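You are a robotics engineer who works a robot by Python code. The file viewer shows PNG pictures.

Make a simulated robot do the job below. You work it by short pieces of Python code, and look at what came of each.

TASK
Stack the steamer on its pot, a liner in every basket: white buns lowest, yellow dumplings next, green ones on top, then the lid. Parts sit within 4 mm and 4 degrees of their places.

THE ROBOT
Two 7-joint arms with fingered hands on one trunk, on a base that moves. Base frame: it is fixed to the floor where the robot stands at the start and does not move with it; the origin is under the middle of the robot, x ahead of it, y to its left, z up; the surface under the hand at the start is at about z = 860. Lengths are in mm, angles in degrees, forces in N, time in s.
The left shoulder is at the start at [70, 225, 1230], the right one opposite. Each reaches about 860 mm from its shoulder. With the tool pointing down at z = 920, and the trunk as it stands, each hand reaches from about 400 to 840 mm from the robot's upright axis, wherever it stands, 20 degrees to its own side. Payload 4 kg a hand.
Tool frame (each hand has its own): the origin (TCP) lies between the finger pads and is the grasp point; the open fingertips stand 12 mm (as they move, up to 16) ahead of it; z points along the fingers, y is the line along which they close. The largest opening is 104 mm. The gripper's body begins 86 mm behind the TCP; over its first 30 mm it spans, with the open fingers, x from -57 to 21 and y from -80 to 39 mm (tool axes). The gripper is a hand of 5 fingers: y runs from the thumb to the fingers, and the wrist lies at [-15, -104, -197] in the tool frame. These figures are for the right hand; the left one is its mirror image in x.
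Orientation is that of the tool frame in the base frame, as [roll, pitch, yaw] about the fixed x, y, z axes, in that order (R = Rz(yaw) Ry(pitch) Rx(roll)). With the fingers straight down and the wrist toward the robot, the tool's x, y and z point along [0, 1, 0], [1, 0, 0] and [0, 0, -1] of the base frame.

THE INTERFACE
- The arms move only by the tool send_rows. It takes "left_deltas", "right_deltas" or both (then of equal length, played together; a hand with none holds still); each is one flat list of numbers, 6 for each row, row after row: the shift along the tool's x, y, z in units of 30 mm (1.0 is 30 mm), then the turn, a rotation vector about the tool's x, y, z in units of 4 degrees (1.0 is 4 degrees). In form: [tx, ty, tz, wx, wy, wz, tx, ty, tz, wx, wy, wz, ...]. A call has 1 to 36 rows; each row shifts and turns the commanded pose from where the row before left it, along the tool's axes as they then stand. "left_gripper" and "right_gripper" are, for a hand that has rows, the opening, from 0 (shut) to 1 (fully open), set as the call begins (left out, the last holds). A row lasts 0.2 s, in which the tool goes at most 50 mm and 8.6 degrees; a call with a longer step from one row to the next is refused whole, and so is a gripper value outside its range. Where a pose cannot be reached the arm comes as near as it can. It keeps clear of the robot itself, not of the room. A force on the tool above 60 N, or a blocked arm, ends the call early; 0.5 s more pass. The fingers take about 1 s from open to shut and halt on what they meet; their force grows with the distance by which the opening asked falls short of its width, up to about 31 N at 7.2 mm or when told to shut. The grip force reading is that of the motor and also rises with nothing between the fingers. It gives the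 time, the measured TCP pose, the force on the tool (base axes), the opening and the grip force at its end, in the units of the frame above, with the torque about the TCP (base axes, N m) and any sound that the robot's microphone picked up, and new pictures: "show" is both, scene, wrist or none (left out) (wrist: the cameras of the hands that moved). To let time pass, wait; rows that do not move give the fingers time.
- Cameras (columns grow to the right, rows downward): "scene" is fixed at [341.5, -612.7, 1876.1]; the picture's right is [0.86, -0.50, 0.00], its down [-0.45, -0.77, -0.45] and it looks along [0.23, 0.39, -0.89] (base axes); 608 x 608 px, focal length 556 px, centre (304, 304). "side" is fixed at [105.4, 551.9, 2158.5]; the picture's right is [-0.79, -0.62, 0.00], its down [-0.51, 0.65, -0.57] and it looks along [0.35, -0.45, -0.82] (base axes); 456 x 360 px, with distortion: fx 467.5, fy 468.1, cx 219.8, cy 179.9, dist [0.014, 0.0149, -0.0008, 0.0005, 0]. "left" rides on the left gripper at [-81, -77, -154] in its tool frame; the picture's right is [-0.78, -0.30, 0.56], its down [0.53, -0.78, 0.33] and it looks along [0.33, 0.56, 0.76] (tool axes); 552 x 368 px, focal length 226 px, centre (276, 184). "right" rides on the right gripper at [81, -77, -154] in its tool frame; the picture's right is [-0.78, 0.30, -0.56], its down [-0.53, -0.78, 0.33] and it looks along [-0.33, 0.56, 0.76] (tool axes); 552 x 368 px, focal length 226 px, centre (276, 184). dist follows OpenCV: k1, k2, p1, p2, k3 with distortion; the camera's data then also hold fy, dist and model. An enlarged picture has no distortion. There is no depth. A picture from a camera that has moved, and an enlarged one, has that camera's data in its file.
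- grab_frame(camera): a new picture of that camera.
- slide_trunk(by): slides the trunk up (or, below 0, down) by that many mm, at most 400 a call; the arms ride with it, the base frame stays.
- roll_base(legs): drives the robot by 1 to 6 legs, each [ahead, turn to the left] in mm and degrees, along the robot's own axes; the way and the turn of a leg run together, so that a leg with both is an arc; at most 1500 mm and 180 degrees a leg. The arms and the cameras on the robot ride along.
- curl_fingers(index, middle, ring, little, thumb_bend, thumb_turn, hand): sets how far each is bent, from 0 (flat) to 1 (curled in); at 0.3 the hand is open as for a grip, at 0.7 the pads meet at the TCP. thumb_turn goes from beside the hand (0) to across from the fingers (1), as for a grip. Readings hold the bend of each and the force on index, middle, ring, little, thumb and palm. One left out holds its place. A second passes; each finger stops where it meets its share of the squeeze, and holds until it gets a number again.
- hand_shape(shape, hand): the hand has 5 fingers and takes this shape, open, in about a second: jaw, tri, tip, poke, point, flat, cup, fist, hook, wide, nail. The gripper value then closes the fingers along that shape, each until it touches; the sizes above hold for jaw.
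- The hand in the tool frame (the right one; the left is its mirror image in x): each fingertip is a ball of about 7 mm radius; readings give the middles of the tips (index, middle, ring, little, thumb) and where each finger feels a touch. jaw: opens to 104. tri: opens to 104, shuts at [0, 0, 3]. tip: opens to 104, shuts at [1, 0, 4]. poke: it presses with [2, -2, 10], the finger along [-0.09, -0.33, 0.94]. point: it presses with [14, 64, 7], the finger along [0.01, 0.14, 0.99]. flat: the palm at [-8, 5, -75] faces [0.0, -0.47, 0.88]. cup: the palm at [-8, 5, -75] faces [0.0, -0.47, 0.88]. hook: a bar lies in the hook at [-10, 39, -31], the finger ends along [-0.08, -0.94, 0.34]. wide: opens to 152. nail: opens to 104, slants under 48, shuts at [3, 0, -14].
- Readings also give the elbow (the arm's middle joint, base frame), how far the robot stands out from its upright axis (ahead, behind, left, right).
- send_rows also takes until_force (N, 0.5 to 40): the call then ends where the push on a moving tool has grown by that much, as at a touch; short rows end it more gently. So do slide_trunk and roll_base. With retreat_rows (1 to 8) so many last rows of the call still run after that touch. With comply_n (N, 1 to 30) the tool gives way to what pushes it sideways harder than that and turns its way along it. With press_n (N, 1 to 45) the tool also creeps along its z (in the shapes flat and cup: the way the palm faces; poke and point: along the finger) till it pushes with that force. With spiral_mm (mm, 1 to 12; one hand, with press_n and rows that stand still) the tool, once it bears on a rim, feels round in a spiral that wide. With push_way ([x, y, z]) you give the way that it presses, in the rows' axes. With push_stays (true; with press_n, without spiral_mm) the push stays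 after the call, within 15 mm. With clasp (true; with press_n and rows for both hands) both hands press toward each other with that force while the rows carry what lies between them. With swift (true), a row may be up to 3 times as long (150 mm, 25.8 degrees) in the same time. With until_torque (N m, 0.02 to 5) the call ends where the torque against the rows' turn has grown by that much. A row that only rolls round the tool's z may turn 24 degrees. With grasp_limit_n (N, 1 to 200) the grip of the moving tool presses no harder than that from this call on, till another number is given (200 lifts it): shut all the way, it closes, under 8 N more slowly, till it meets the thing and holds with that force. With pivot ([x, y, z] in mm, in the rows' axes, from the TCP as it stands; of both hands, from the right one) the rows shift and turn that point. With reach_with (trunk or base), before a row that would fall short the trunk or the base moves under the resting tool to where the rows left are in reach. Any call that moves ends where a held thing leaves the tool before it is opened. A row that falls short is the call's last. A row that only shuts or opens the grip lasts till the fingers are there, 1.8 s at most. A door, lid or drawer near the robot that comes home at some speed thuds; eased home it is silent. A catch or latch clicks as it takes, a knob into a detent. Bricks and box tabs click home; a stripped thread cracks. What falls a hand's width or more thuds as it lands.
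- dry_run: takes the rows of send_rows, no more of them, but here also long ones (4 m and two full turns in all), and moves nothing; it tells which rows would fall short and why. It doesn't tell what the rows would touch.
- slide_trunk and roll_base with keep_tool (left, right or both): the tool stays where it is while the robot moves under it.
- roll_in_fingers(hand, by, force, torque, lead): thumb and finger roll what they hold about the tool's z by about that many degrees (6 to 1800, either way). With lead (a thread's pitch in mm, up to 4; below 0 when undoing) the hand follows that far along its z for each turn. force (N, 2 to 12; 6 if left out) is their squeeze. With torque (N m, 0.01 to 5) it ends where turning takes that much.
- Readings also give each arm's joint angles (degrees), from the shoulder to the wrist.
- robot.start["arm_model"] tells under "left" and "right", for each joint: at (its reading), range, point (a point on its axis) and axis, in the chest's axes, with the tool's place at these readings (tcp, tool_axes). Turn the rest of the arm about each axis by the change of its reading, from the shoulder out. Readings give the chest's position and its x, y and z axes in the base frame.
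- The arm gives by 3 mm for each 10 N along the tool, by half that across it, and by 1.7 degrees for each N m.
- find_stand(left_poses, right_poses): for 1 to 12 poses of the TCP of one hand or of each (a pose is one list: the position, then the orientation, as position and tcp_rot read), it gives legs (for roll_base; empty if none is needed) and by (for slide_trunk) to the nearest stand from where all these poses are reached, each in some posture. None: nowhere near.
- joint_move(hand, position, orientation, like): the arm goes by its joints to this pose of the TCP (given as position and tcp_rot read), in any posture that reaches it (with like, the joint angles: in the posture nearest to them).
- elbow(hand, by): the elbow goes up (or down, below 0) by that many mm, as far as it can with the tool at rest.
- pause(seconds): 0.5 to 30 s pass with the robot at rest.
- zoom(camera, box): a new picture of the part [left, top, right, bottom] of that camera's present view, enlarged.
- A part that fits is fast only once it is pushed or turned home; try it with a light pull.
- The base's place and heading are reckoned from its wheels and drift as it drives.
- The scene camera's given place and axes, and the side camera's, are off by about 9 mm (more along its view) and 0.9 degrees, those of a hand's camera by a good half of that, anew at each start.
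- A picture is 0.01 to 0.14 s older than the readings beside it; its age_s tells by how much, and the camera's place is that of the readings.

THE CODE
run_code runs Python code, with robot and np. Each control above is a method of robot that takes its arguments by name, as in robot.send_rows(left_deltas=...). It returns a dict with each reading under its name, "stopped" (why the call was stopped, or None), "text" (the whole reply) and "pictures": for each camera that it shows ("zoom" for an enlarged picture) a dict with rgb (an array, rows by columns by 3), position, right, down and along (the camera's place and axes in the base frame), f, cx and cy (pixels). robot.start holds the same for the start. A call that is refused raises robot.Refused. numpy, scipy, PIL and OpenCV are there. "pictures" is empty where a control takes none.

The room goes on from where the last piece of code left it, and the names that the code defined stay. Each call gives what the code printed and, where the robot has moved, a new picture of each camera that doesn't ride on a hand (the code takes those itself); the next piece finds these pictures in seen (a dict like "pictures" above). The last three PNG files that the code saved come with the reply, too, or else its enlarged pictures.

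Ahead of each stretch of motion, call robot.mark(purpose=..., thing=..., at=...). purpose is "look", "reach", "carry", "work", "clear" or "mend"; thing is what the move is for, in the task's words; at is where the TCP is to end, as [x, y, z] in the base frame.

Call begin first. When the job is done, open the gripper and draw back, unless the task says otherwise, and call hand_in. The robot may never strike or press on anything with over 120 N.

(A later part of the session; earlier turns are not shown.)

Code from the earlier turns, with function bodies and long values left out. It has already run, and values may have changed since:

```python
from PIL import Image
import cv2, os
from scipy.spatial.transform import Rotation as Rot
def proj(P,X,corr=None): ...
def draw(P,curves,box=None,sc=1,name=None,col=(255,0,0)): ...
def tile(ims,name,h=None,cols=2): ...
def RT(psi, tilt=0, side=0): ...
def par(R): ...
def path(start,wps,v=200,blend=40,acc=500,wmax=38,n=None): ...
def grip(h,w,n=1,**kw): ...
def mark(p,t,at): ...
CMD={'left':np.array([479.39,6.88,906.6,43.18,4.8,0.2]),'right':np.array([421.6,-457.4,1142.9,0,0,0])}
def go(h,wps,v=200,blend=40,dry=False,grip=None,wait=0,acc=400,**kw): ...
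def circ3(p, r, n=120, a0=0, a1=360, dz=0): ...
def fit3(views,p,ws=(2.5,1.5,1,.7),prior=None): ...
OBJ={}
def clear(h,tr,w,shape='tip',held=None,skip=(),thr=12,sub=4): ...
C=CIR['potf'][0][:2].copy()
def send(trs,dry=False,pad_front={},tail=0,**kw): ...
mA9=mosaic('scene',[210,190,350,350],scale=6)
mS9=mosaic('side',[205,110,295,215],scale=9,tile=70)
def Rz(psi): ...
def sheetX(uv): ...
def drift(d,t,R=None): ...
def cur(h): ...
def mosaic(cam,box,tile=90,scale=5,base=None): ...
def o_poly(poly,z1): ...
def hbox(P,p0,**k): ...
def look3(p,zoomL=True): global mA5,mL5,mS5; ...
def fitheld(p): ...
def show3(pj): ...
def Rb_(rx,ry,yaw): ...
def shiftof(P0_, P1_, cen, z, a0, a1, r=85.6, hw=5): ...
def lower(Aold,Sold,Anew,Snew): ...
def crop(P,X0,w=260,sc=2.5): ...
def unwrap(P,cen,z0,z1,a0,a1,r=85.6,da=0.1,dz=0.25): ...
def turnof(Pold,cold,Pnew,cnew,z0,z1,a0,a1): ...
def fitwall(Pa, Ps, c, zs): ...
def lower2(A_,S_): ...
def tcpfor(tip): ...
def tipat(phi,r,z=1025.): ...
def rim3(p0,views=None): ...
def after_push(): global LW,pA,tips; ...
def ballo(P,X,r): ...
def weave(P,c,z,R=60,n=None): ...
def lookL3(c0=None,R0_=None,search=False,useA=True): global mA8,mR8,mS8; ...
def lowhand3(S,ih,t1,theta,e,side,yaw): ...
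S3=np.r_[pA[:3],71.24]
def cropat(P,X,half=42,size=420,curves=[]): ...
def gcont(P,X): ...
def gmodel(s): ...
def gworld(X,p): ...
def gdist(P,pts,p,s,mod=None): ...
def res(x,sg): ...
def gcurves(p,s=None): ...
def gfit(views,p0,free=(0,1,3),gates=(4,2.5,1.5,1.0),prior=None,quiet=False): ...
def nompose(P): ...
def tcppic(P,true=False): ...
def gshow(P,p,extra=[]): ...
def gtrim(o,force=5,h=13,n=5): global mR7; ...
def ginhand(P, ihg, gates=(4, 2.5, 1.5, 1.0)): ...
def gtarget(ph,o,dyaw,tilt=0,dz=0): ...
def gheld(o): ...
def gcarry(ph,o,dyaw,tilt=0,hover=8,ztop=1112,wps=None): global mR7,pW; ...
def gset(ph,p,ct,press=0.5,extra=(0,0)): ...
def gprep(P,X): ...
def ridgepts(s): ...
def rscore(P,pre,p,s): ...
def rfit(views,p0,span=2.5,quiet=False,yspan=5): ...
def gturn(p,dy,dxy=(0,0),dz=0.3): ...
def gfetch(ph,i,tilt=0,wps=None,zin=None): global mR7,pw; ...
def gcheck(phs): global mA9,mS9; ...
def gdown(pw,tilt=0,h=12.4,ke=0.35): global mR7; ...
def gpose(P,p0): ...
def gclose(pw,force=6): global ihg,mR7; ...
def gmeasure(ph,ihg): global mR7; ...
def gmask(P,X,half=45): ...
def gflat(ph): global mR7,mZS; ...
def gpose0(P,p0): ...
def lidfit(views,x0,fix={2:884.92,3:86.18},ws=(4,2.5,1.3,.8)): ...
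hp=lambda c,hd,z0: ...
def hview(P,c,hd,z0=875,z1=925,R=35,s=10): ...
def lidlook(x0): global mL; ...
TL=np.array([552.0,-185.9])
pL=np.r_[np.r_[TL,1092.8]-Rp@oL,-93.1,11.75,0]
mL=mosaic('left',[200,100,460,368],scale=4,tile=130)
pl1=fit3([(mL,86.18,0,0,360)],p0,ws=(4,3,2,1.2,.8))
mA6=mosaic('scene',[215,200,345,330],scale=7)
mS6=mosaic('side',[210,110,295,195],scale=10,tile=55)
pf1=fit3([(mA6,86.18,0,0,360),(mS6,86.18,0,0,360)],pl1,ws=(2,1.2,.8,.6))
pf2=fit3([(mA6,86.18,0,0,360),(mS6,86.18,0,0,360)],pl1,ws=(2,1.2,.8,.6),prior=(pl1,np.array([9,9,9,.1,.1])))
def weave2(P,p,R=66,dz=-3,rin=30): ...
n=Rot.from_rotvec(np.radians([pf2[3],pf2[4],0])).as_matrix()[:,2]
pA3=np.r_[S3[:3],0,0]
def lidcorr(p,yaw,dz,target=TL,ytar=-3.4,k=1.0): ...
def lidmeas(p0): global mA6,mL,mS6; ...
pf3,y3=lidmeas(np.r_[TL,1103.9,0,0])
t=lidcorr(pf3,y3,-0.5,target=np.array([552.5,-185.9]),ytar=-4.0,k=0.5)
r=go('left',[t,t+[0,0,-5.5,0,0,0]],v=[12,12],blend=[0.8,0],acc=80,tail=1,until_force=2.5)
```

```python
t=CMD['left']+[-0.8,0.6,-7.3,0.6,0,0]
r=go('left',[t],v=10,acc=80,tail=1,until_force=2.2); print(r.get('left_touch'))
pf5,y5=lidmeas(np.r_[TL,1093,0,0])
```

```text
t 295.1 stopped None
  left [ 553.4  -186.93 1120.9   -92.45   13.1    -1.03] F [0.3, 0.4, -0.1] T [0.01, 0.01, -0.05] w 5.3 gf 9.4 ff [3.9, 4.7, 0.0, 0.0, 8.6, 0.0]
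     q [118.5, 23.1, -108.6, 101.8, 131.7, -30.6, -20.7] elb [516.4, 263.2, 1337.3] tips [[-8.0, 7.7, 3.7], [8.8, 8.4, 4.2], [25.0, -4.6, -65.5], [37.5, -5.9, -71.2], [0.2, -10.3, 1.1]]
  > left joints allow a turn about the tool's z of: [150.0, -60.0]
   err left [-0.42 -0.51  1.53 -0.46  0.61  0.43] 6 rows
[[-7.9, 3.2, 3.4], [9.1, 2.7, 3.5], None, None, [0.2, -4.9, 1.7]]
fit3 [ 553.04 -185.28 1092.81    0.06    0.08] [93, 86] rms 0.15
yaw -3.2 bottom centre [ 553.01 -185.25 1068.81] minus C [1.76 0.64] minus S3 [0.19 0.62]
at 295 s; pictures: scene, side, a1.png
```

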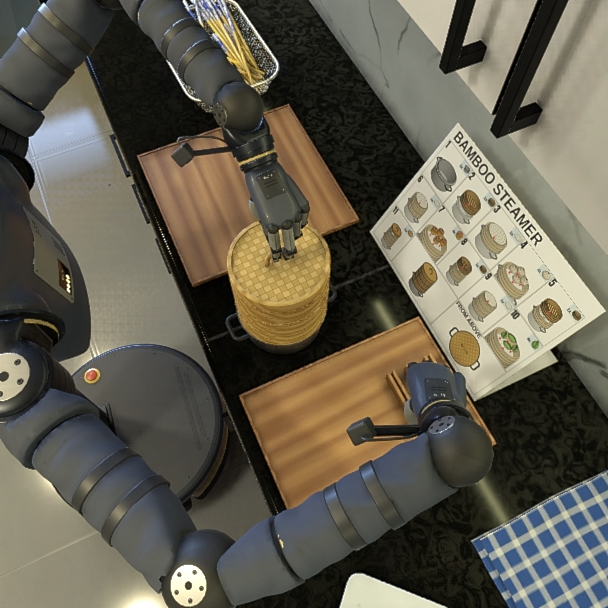

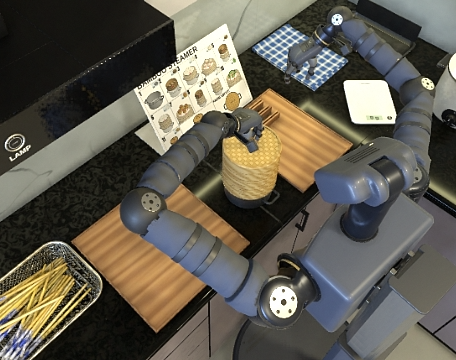

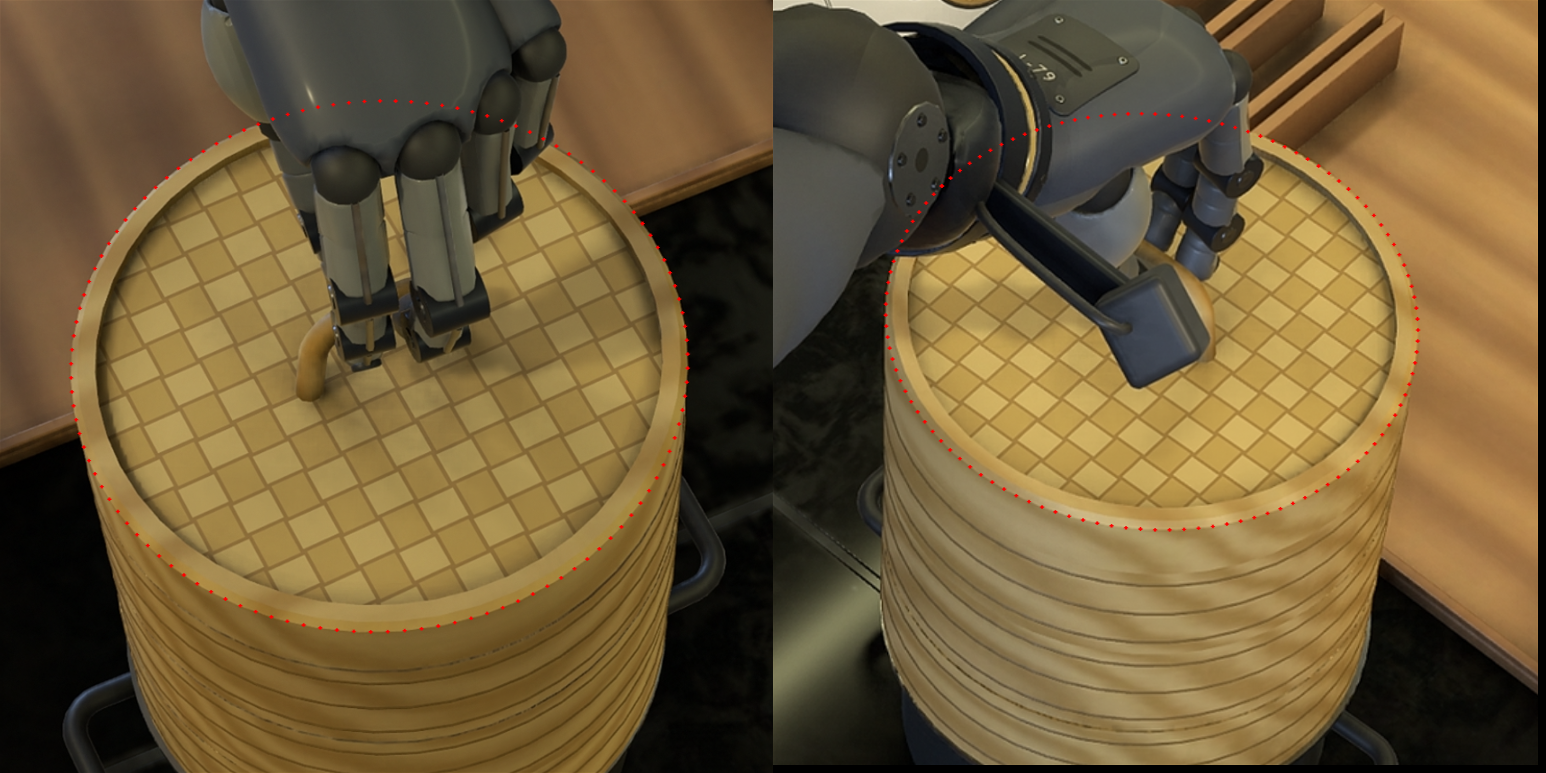

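```python
restL=np.array([620,130,1130,-55,12,0.]); mark('clear','lid',restL)
grip('left',36)
pf6,y6=lidmeas(pf5)
c0=CMD['left']; trL=path(c0,[c0+[0,8,48,0,0,0],np.r_[580,-40,1168,-75,12,0],restL],v=[110,200,200],blend=[18,50,0],acc=380)
OBJ['lid']=lambda X:np.maximum(np.hypot(X[:,0]-pf6[0],X[:,1]-pf6[1])-86.2,X[:,2]-1093)
clear('left',trL,36,shape='tri',thr=25); d=send({'left':trL},dry=True)
```

```text
t 296.7 stopped None
  left [ 553.7  -185.93 1118.8   -92.38   13.1    -0.92] F [0.2, 0.0, 0.2] T [-0.03, 0.01, 0.03] w 36.5 gf 0.0 ff [0.0, 0.1, 0.1, 0.0, 0.0, 0.0]
     q [118.5, 23.1, -108.6, 102.0, 131.6, -30.4, -20.6] elb [516.4, 263.2, 1337.3] tips [[-9.4, 24.9, 4.8], [9.2, 25.3, 4.5], [25.3, -6.9, -55.8], [36.1, -8.1, -62.8], [0.4, -25.9, 2.9]]
  > left joints allow a turn about the tool's z of: [150.0, -60.0]
fit3 [ 553.08 -185.23 1092.85    0.14    0.  ] [95, 84] rms 0.15
yaw -3.2 bottom centre [ 553.08 -185.17 1068.85] minus C [1.84 0.71] minus S3 [0.27 0.7 ]
clear left : lid~thumb 12.0@0.0/13
13 rows: every row is in reach
at 297 s; pictures: scene, side, a1.png
```

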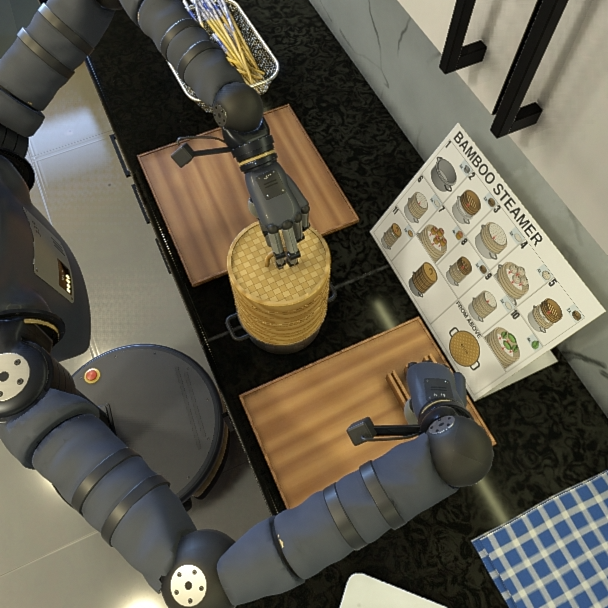

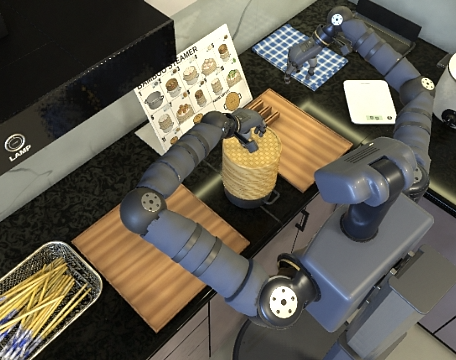

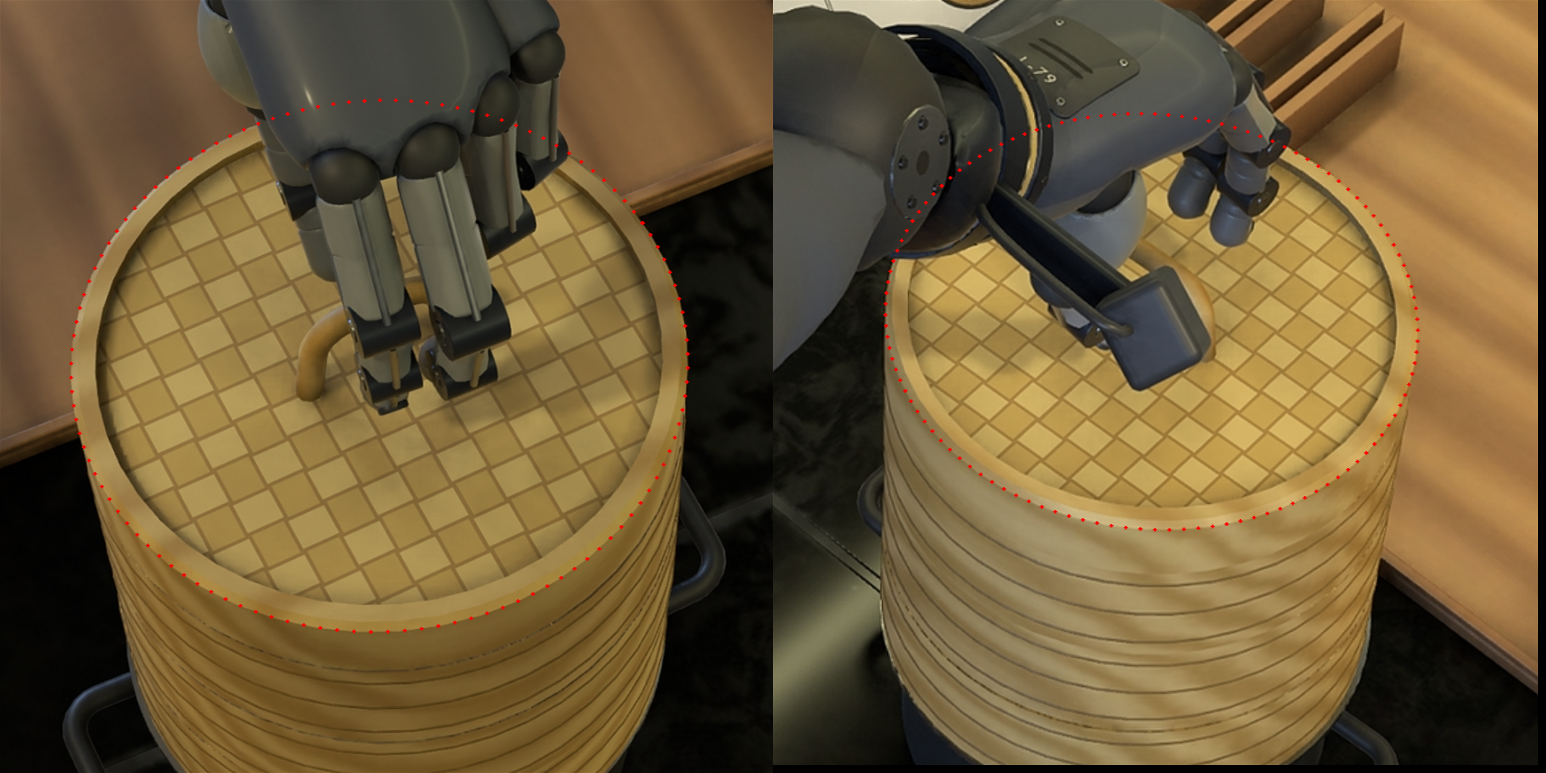

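```python
r=send({'left':trL})
pf7,y7=lidmeas(pf6)
mA5=mosaic('scene',[205,185,355,355],scale=6); mS5=mosaic('side',[195,105,305,225],scale=7,tile=70)
lower2(mA5,mS5)
b3=fit3([(mA6,86,-8,-190,-50),(mS6,86,-8,90,210)],pA3,ws=(1.2,.8),prior=(pA3,np.array([9,9,.02,.01,.01])))
# basket 3 wall against the pictures from before the lid
def wallshift(Po,Pn,z,a0,a1,c0):
    f=lambda g:(lambda h:h-cv2.GaussianBlur(h,(0,0),14))(cv2.GaussianBlur(np.log(g.astype(np.float32).sum(2)+5),(0,0),1.5))
    A=f(unwrap(Po,c0,*z,a0,a1,da=.25)); sc=[]
    for d in np.arange(-3,3.1,.25):
        B=f(unwrap(Pn,c0,*z,a0+d,a1+d+1,da=.25))[:,:A.shape[1]]; sc.append((np.corrcoef(A.ravel(),B.ravel())[0,1],d))
    return max(sc)
print('basket 3 turn',wallshift(mS9,mS6,(1026,1062),125,185,S3[:2]),wallshift(mA9,mA6,(1026,1062),-165,-110,S3[:2]))
F=mosaic('scene',[190,180,370,360],scale=5)
s0=robot.start['pictures']['scene']['rgb']; s1=robot.grab_frame(camera='scene')['pictures']['scene']['rgb']
Image.fromarray(np.hstack([s0,s1])).save('a2.png')
sh=mosaic('scene',[435,315,495,385],scale=10)
tile([F['rgb'],sh['rgb']],'a1.png',cols=2)
```

```text
t 299.8 stopped None
  left [ 621.37  129.57 1129.1   -55.36   12.8    -0.1 ] F [0.4, -0.9, -0.5] T [-0.02, 0.03, -0.01] w 36.5 gf 0.1 ff [0.1, 0.0, 0.1, 0.1, 0.0, 0.1]
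     q [137.4, 75.7, -122.3, 122.0, 107.9, -46.4, -1.8] elb [353.8, 496.3, 1259.6] tips [[-9.4, 24.9, 4.8], [9.2, 25.3, 4.5], [24.6, -6.9, -55.1], [35.8, -8.5, -62.5], [0.4, -25.9, 2.9]]
  > left joints allow a turn about the tool's z of: [180.0, -180.0]
   err left [ 1.37 -0.43 -0.9  -0.36  0.8  -0.1 ] 13 rows
fit3 [ 553.04 -185.33 1092.86   -0.03    0.13] [111, 113] rms 0.20
yaw -3.3 bottom centre [ 552.98 -185.35 1068.86] minus C [1.73 0.54] minus S3 [0.16 0.52]
b1 shift, turn [ 0.04 -0.49 -0.22] score 0.85 centre-C [ 0.86 -1.21]
b2 shift, turn [ 0.06 -0.55  0.69] score 0.98 centre-C [ 0.59 -1.11]
fit3 [ 552.76 -185.54 1076.9    -0.      0.  ] [109, 84] rms 0.34
basket 3 turn (np.float64(0.9637306447141639), np.float64(0.25)) (np.float64(0.9824435351052055), np.float64(0.25))
at 300 s; pictures: scene, side, a2.png, a1.png
```

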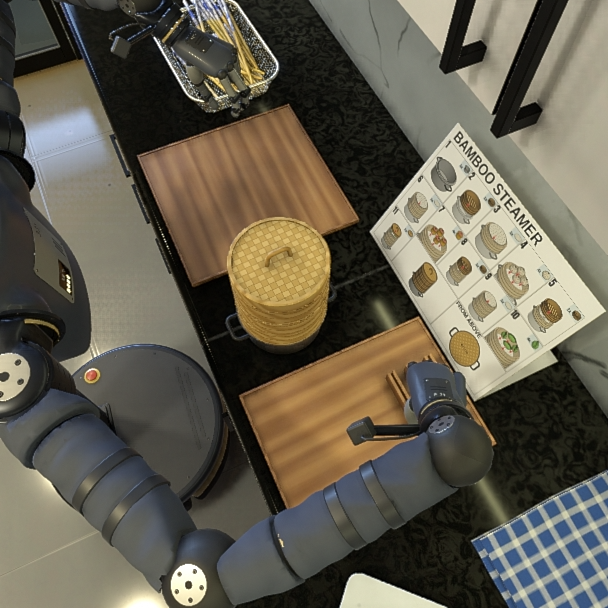

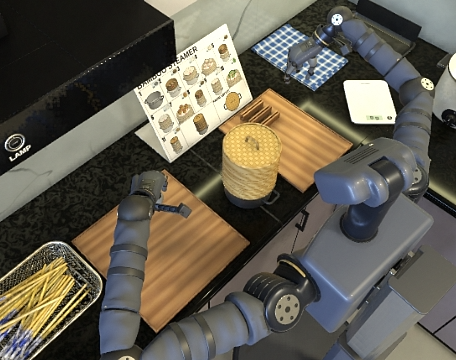

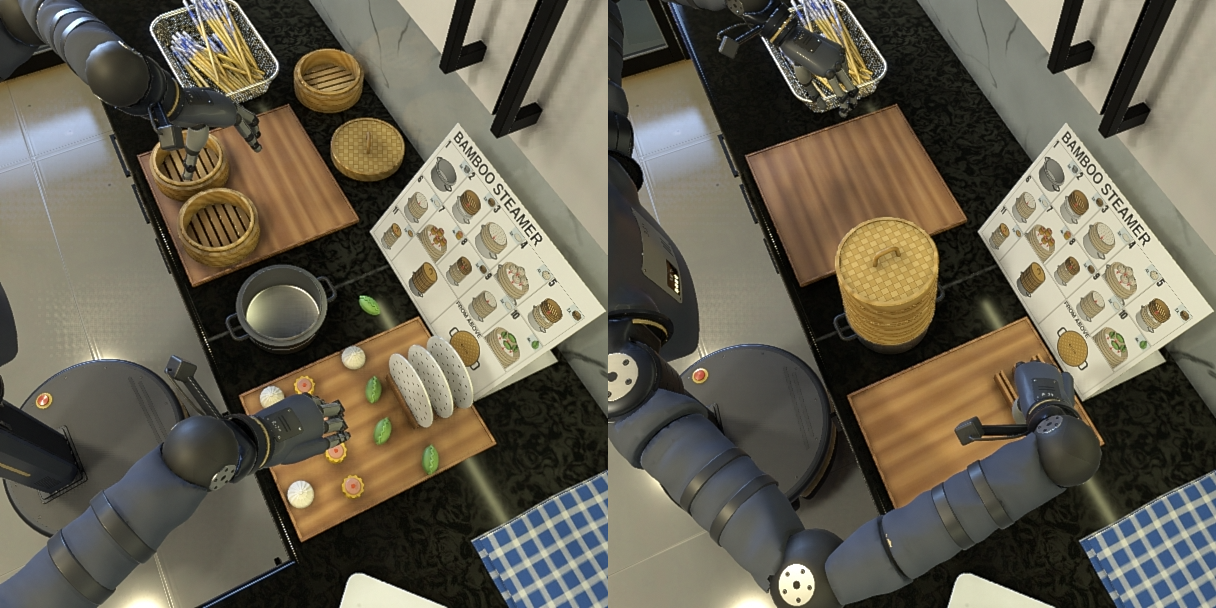

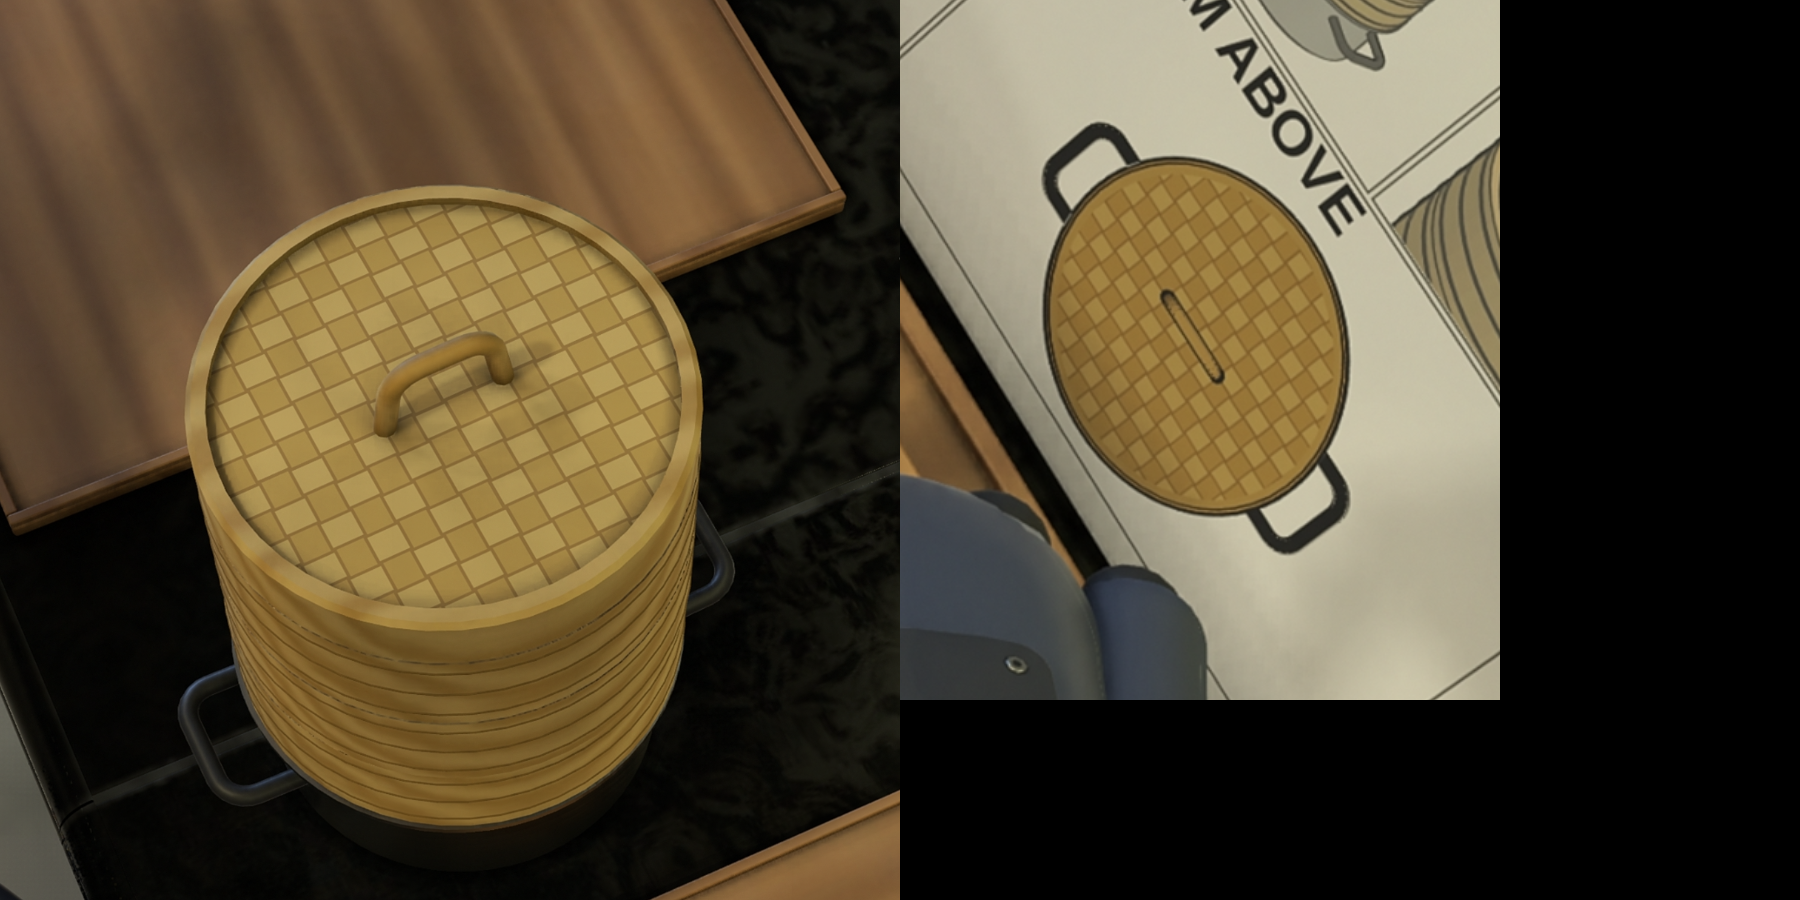

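Request:
hand_in()

```text
Handed in.
```

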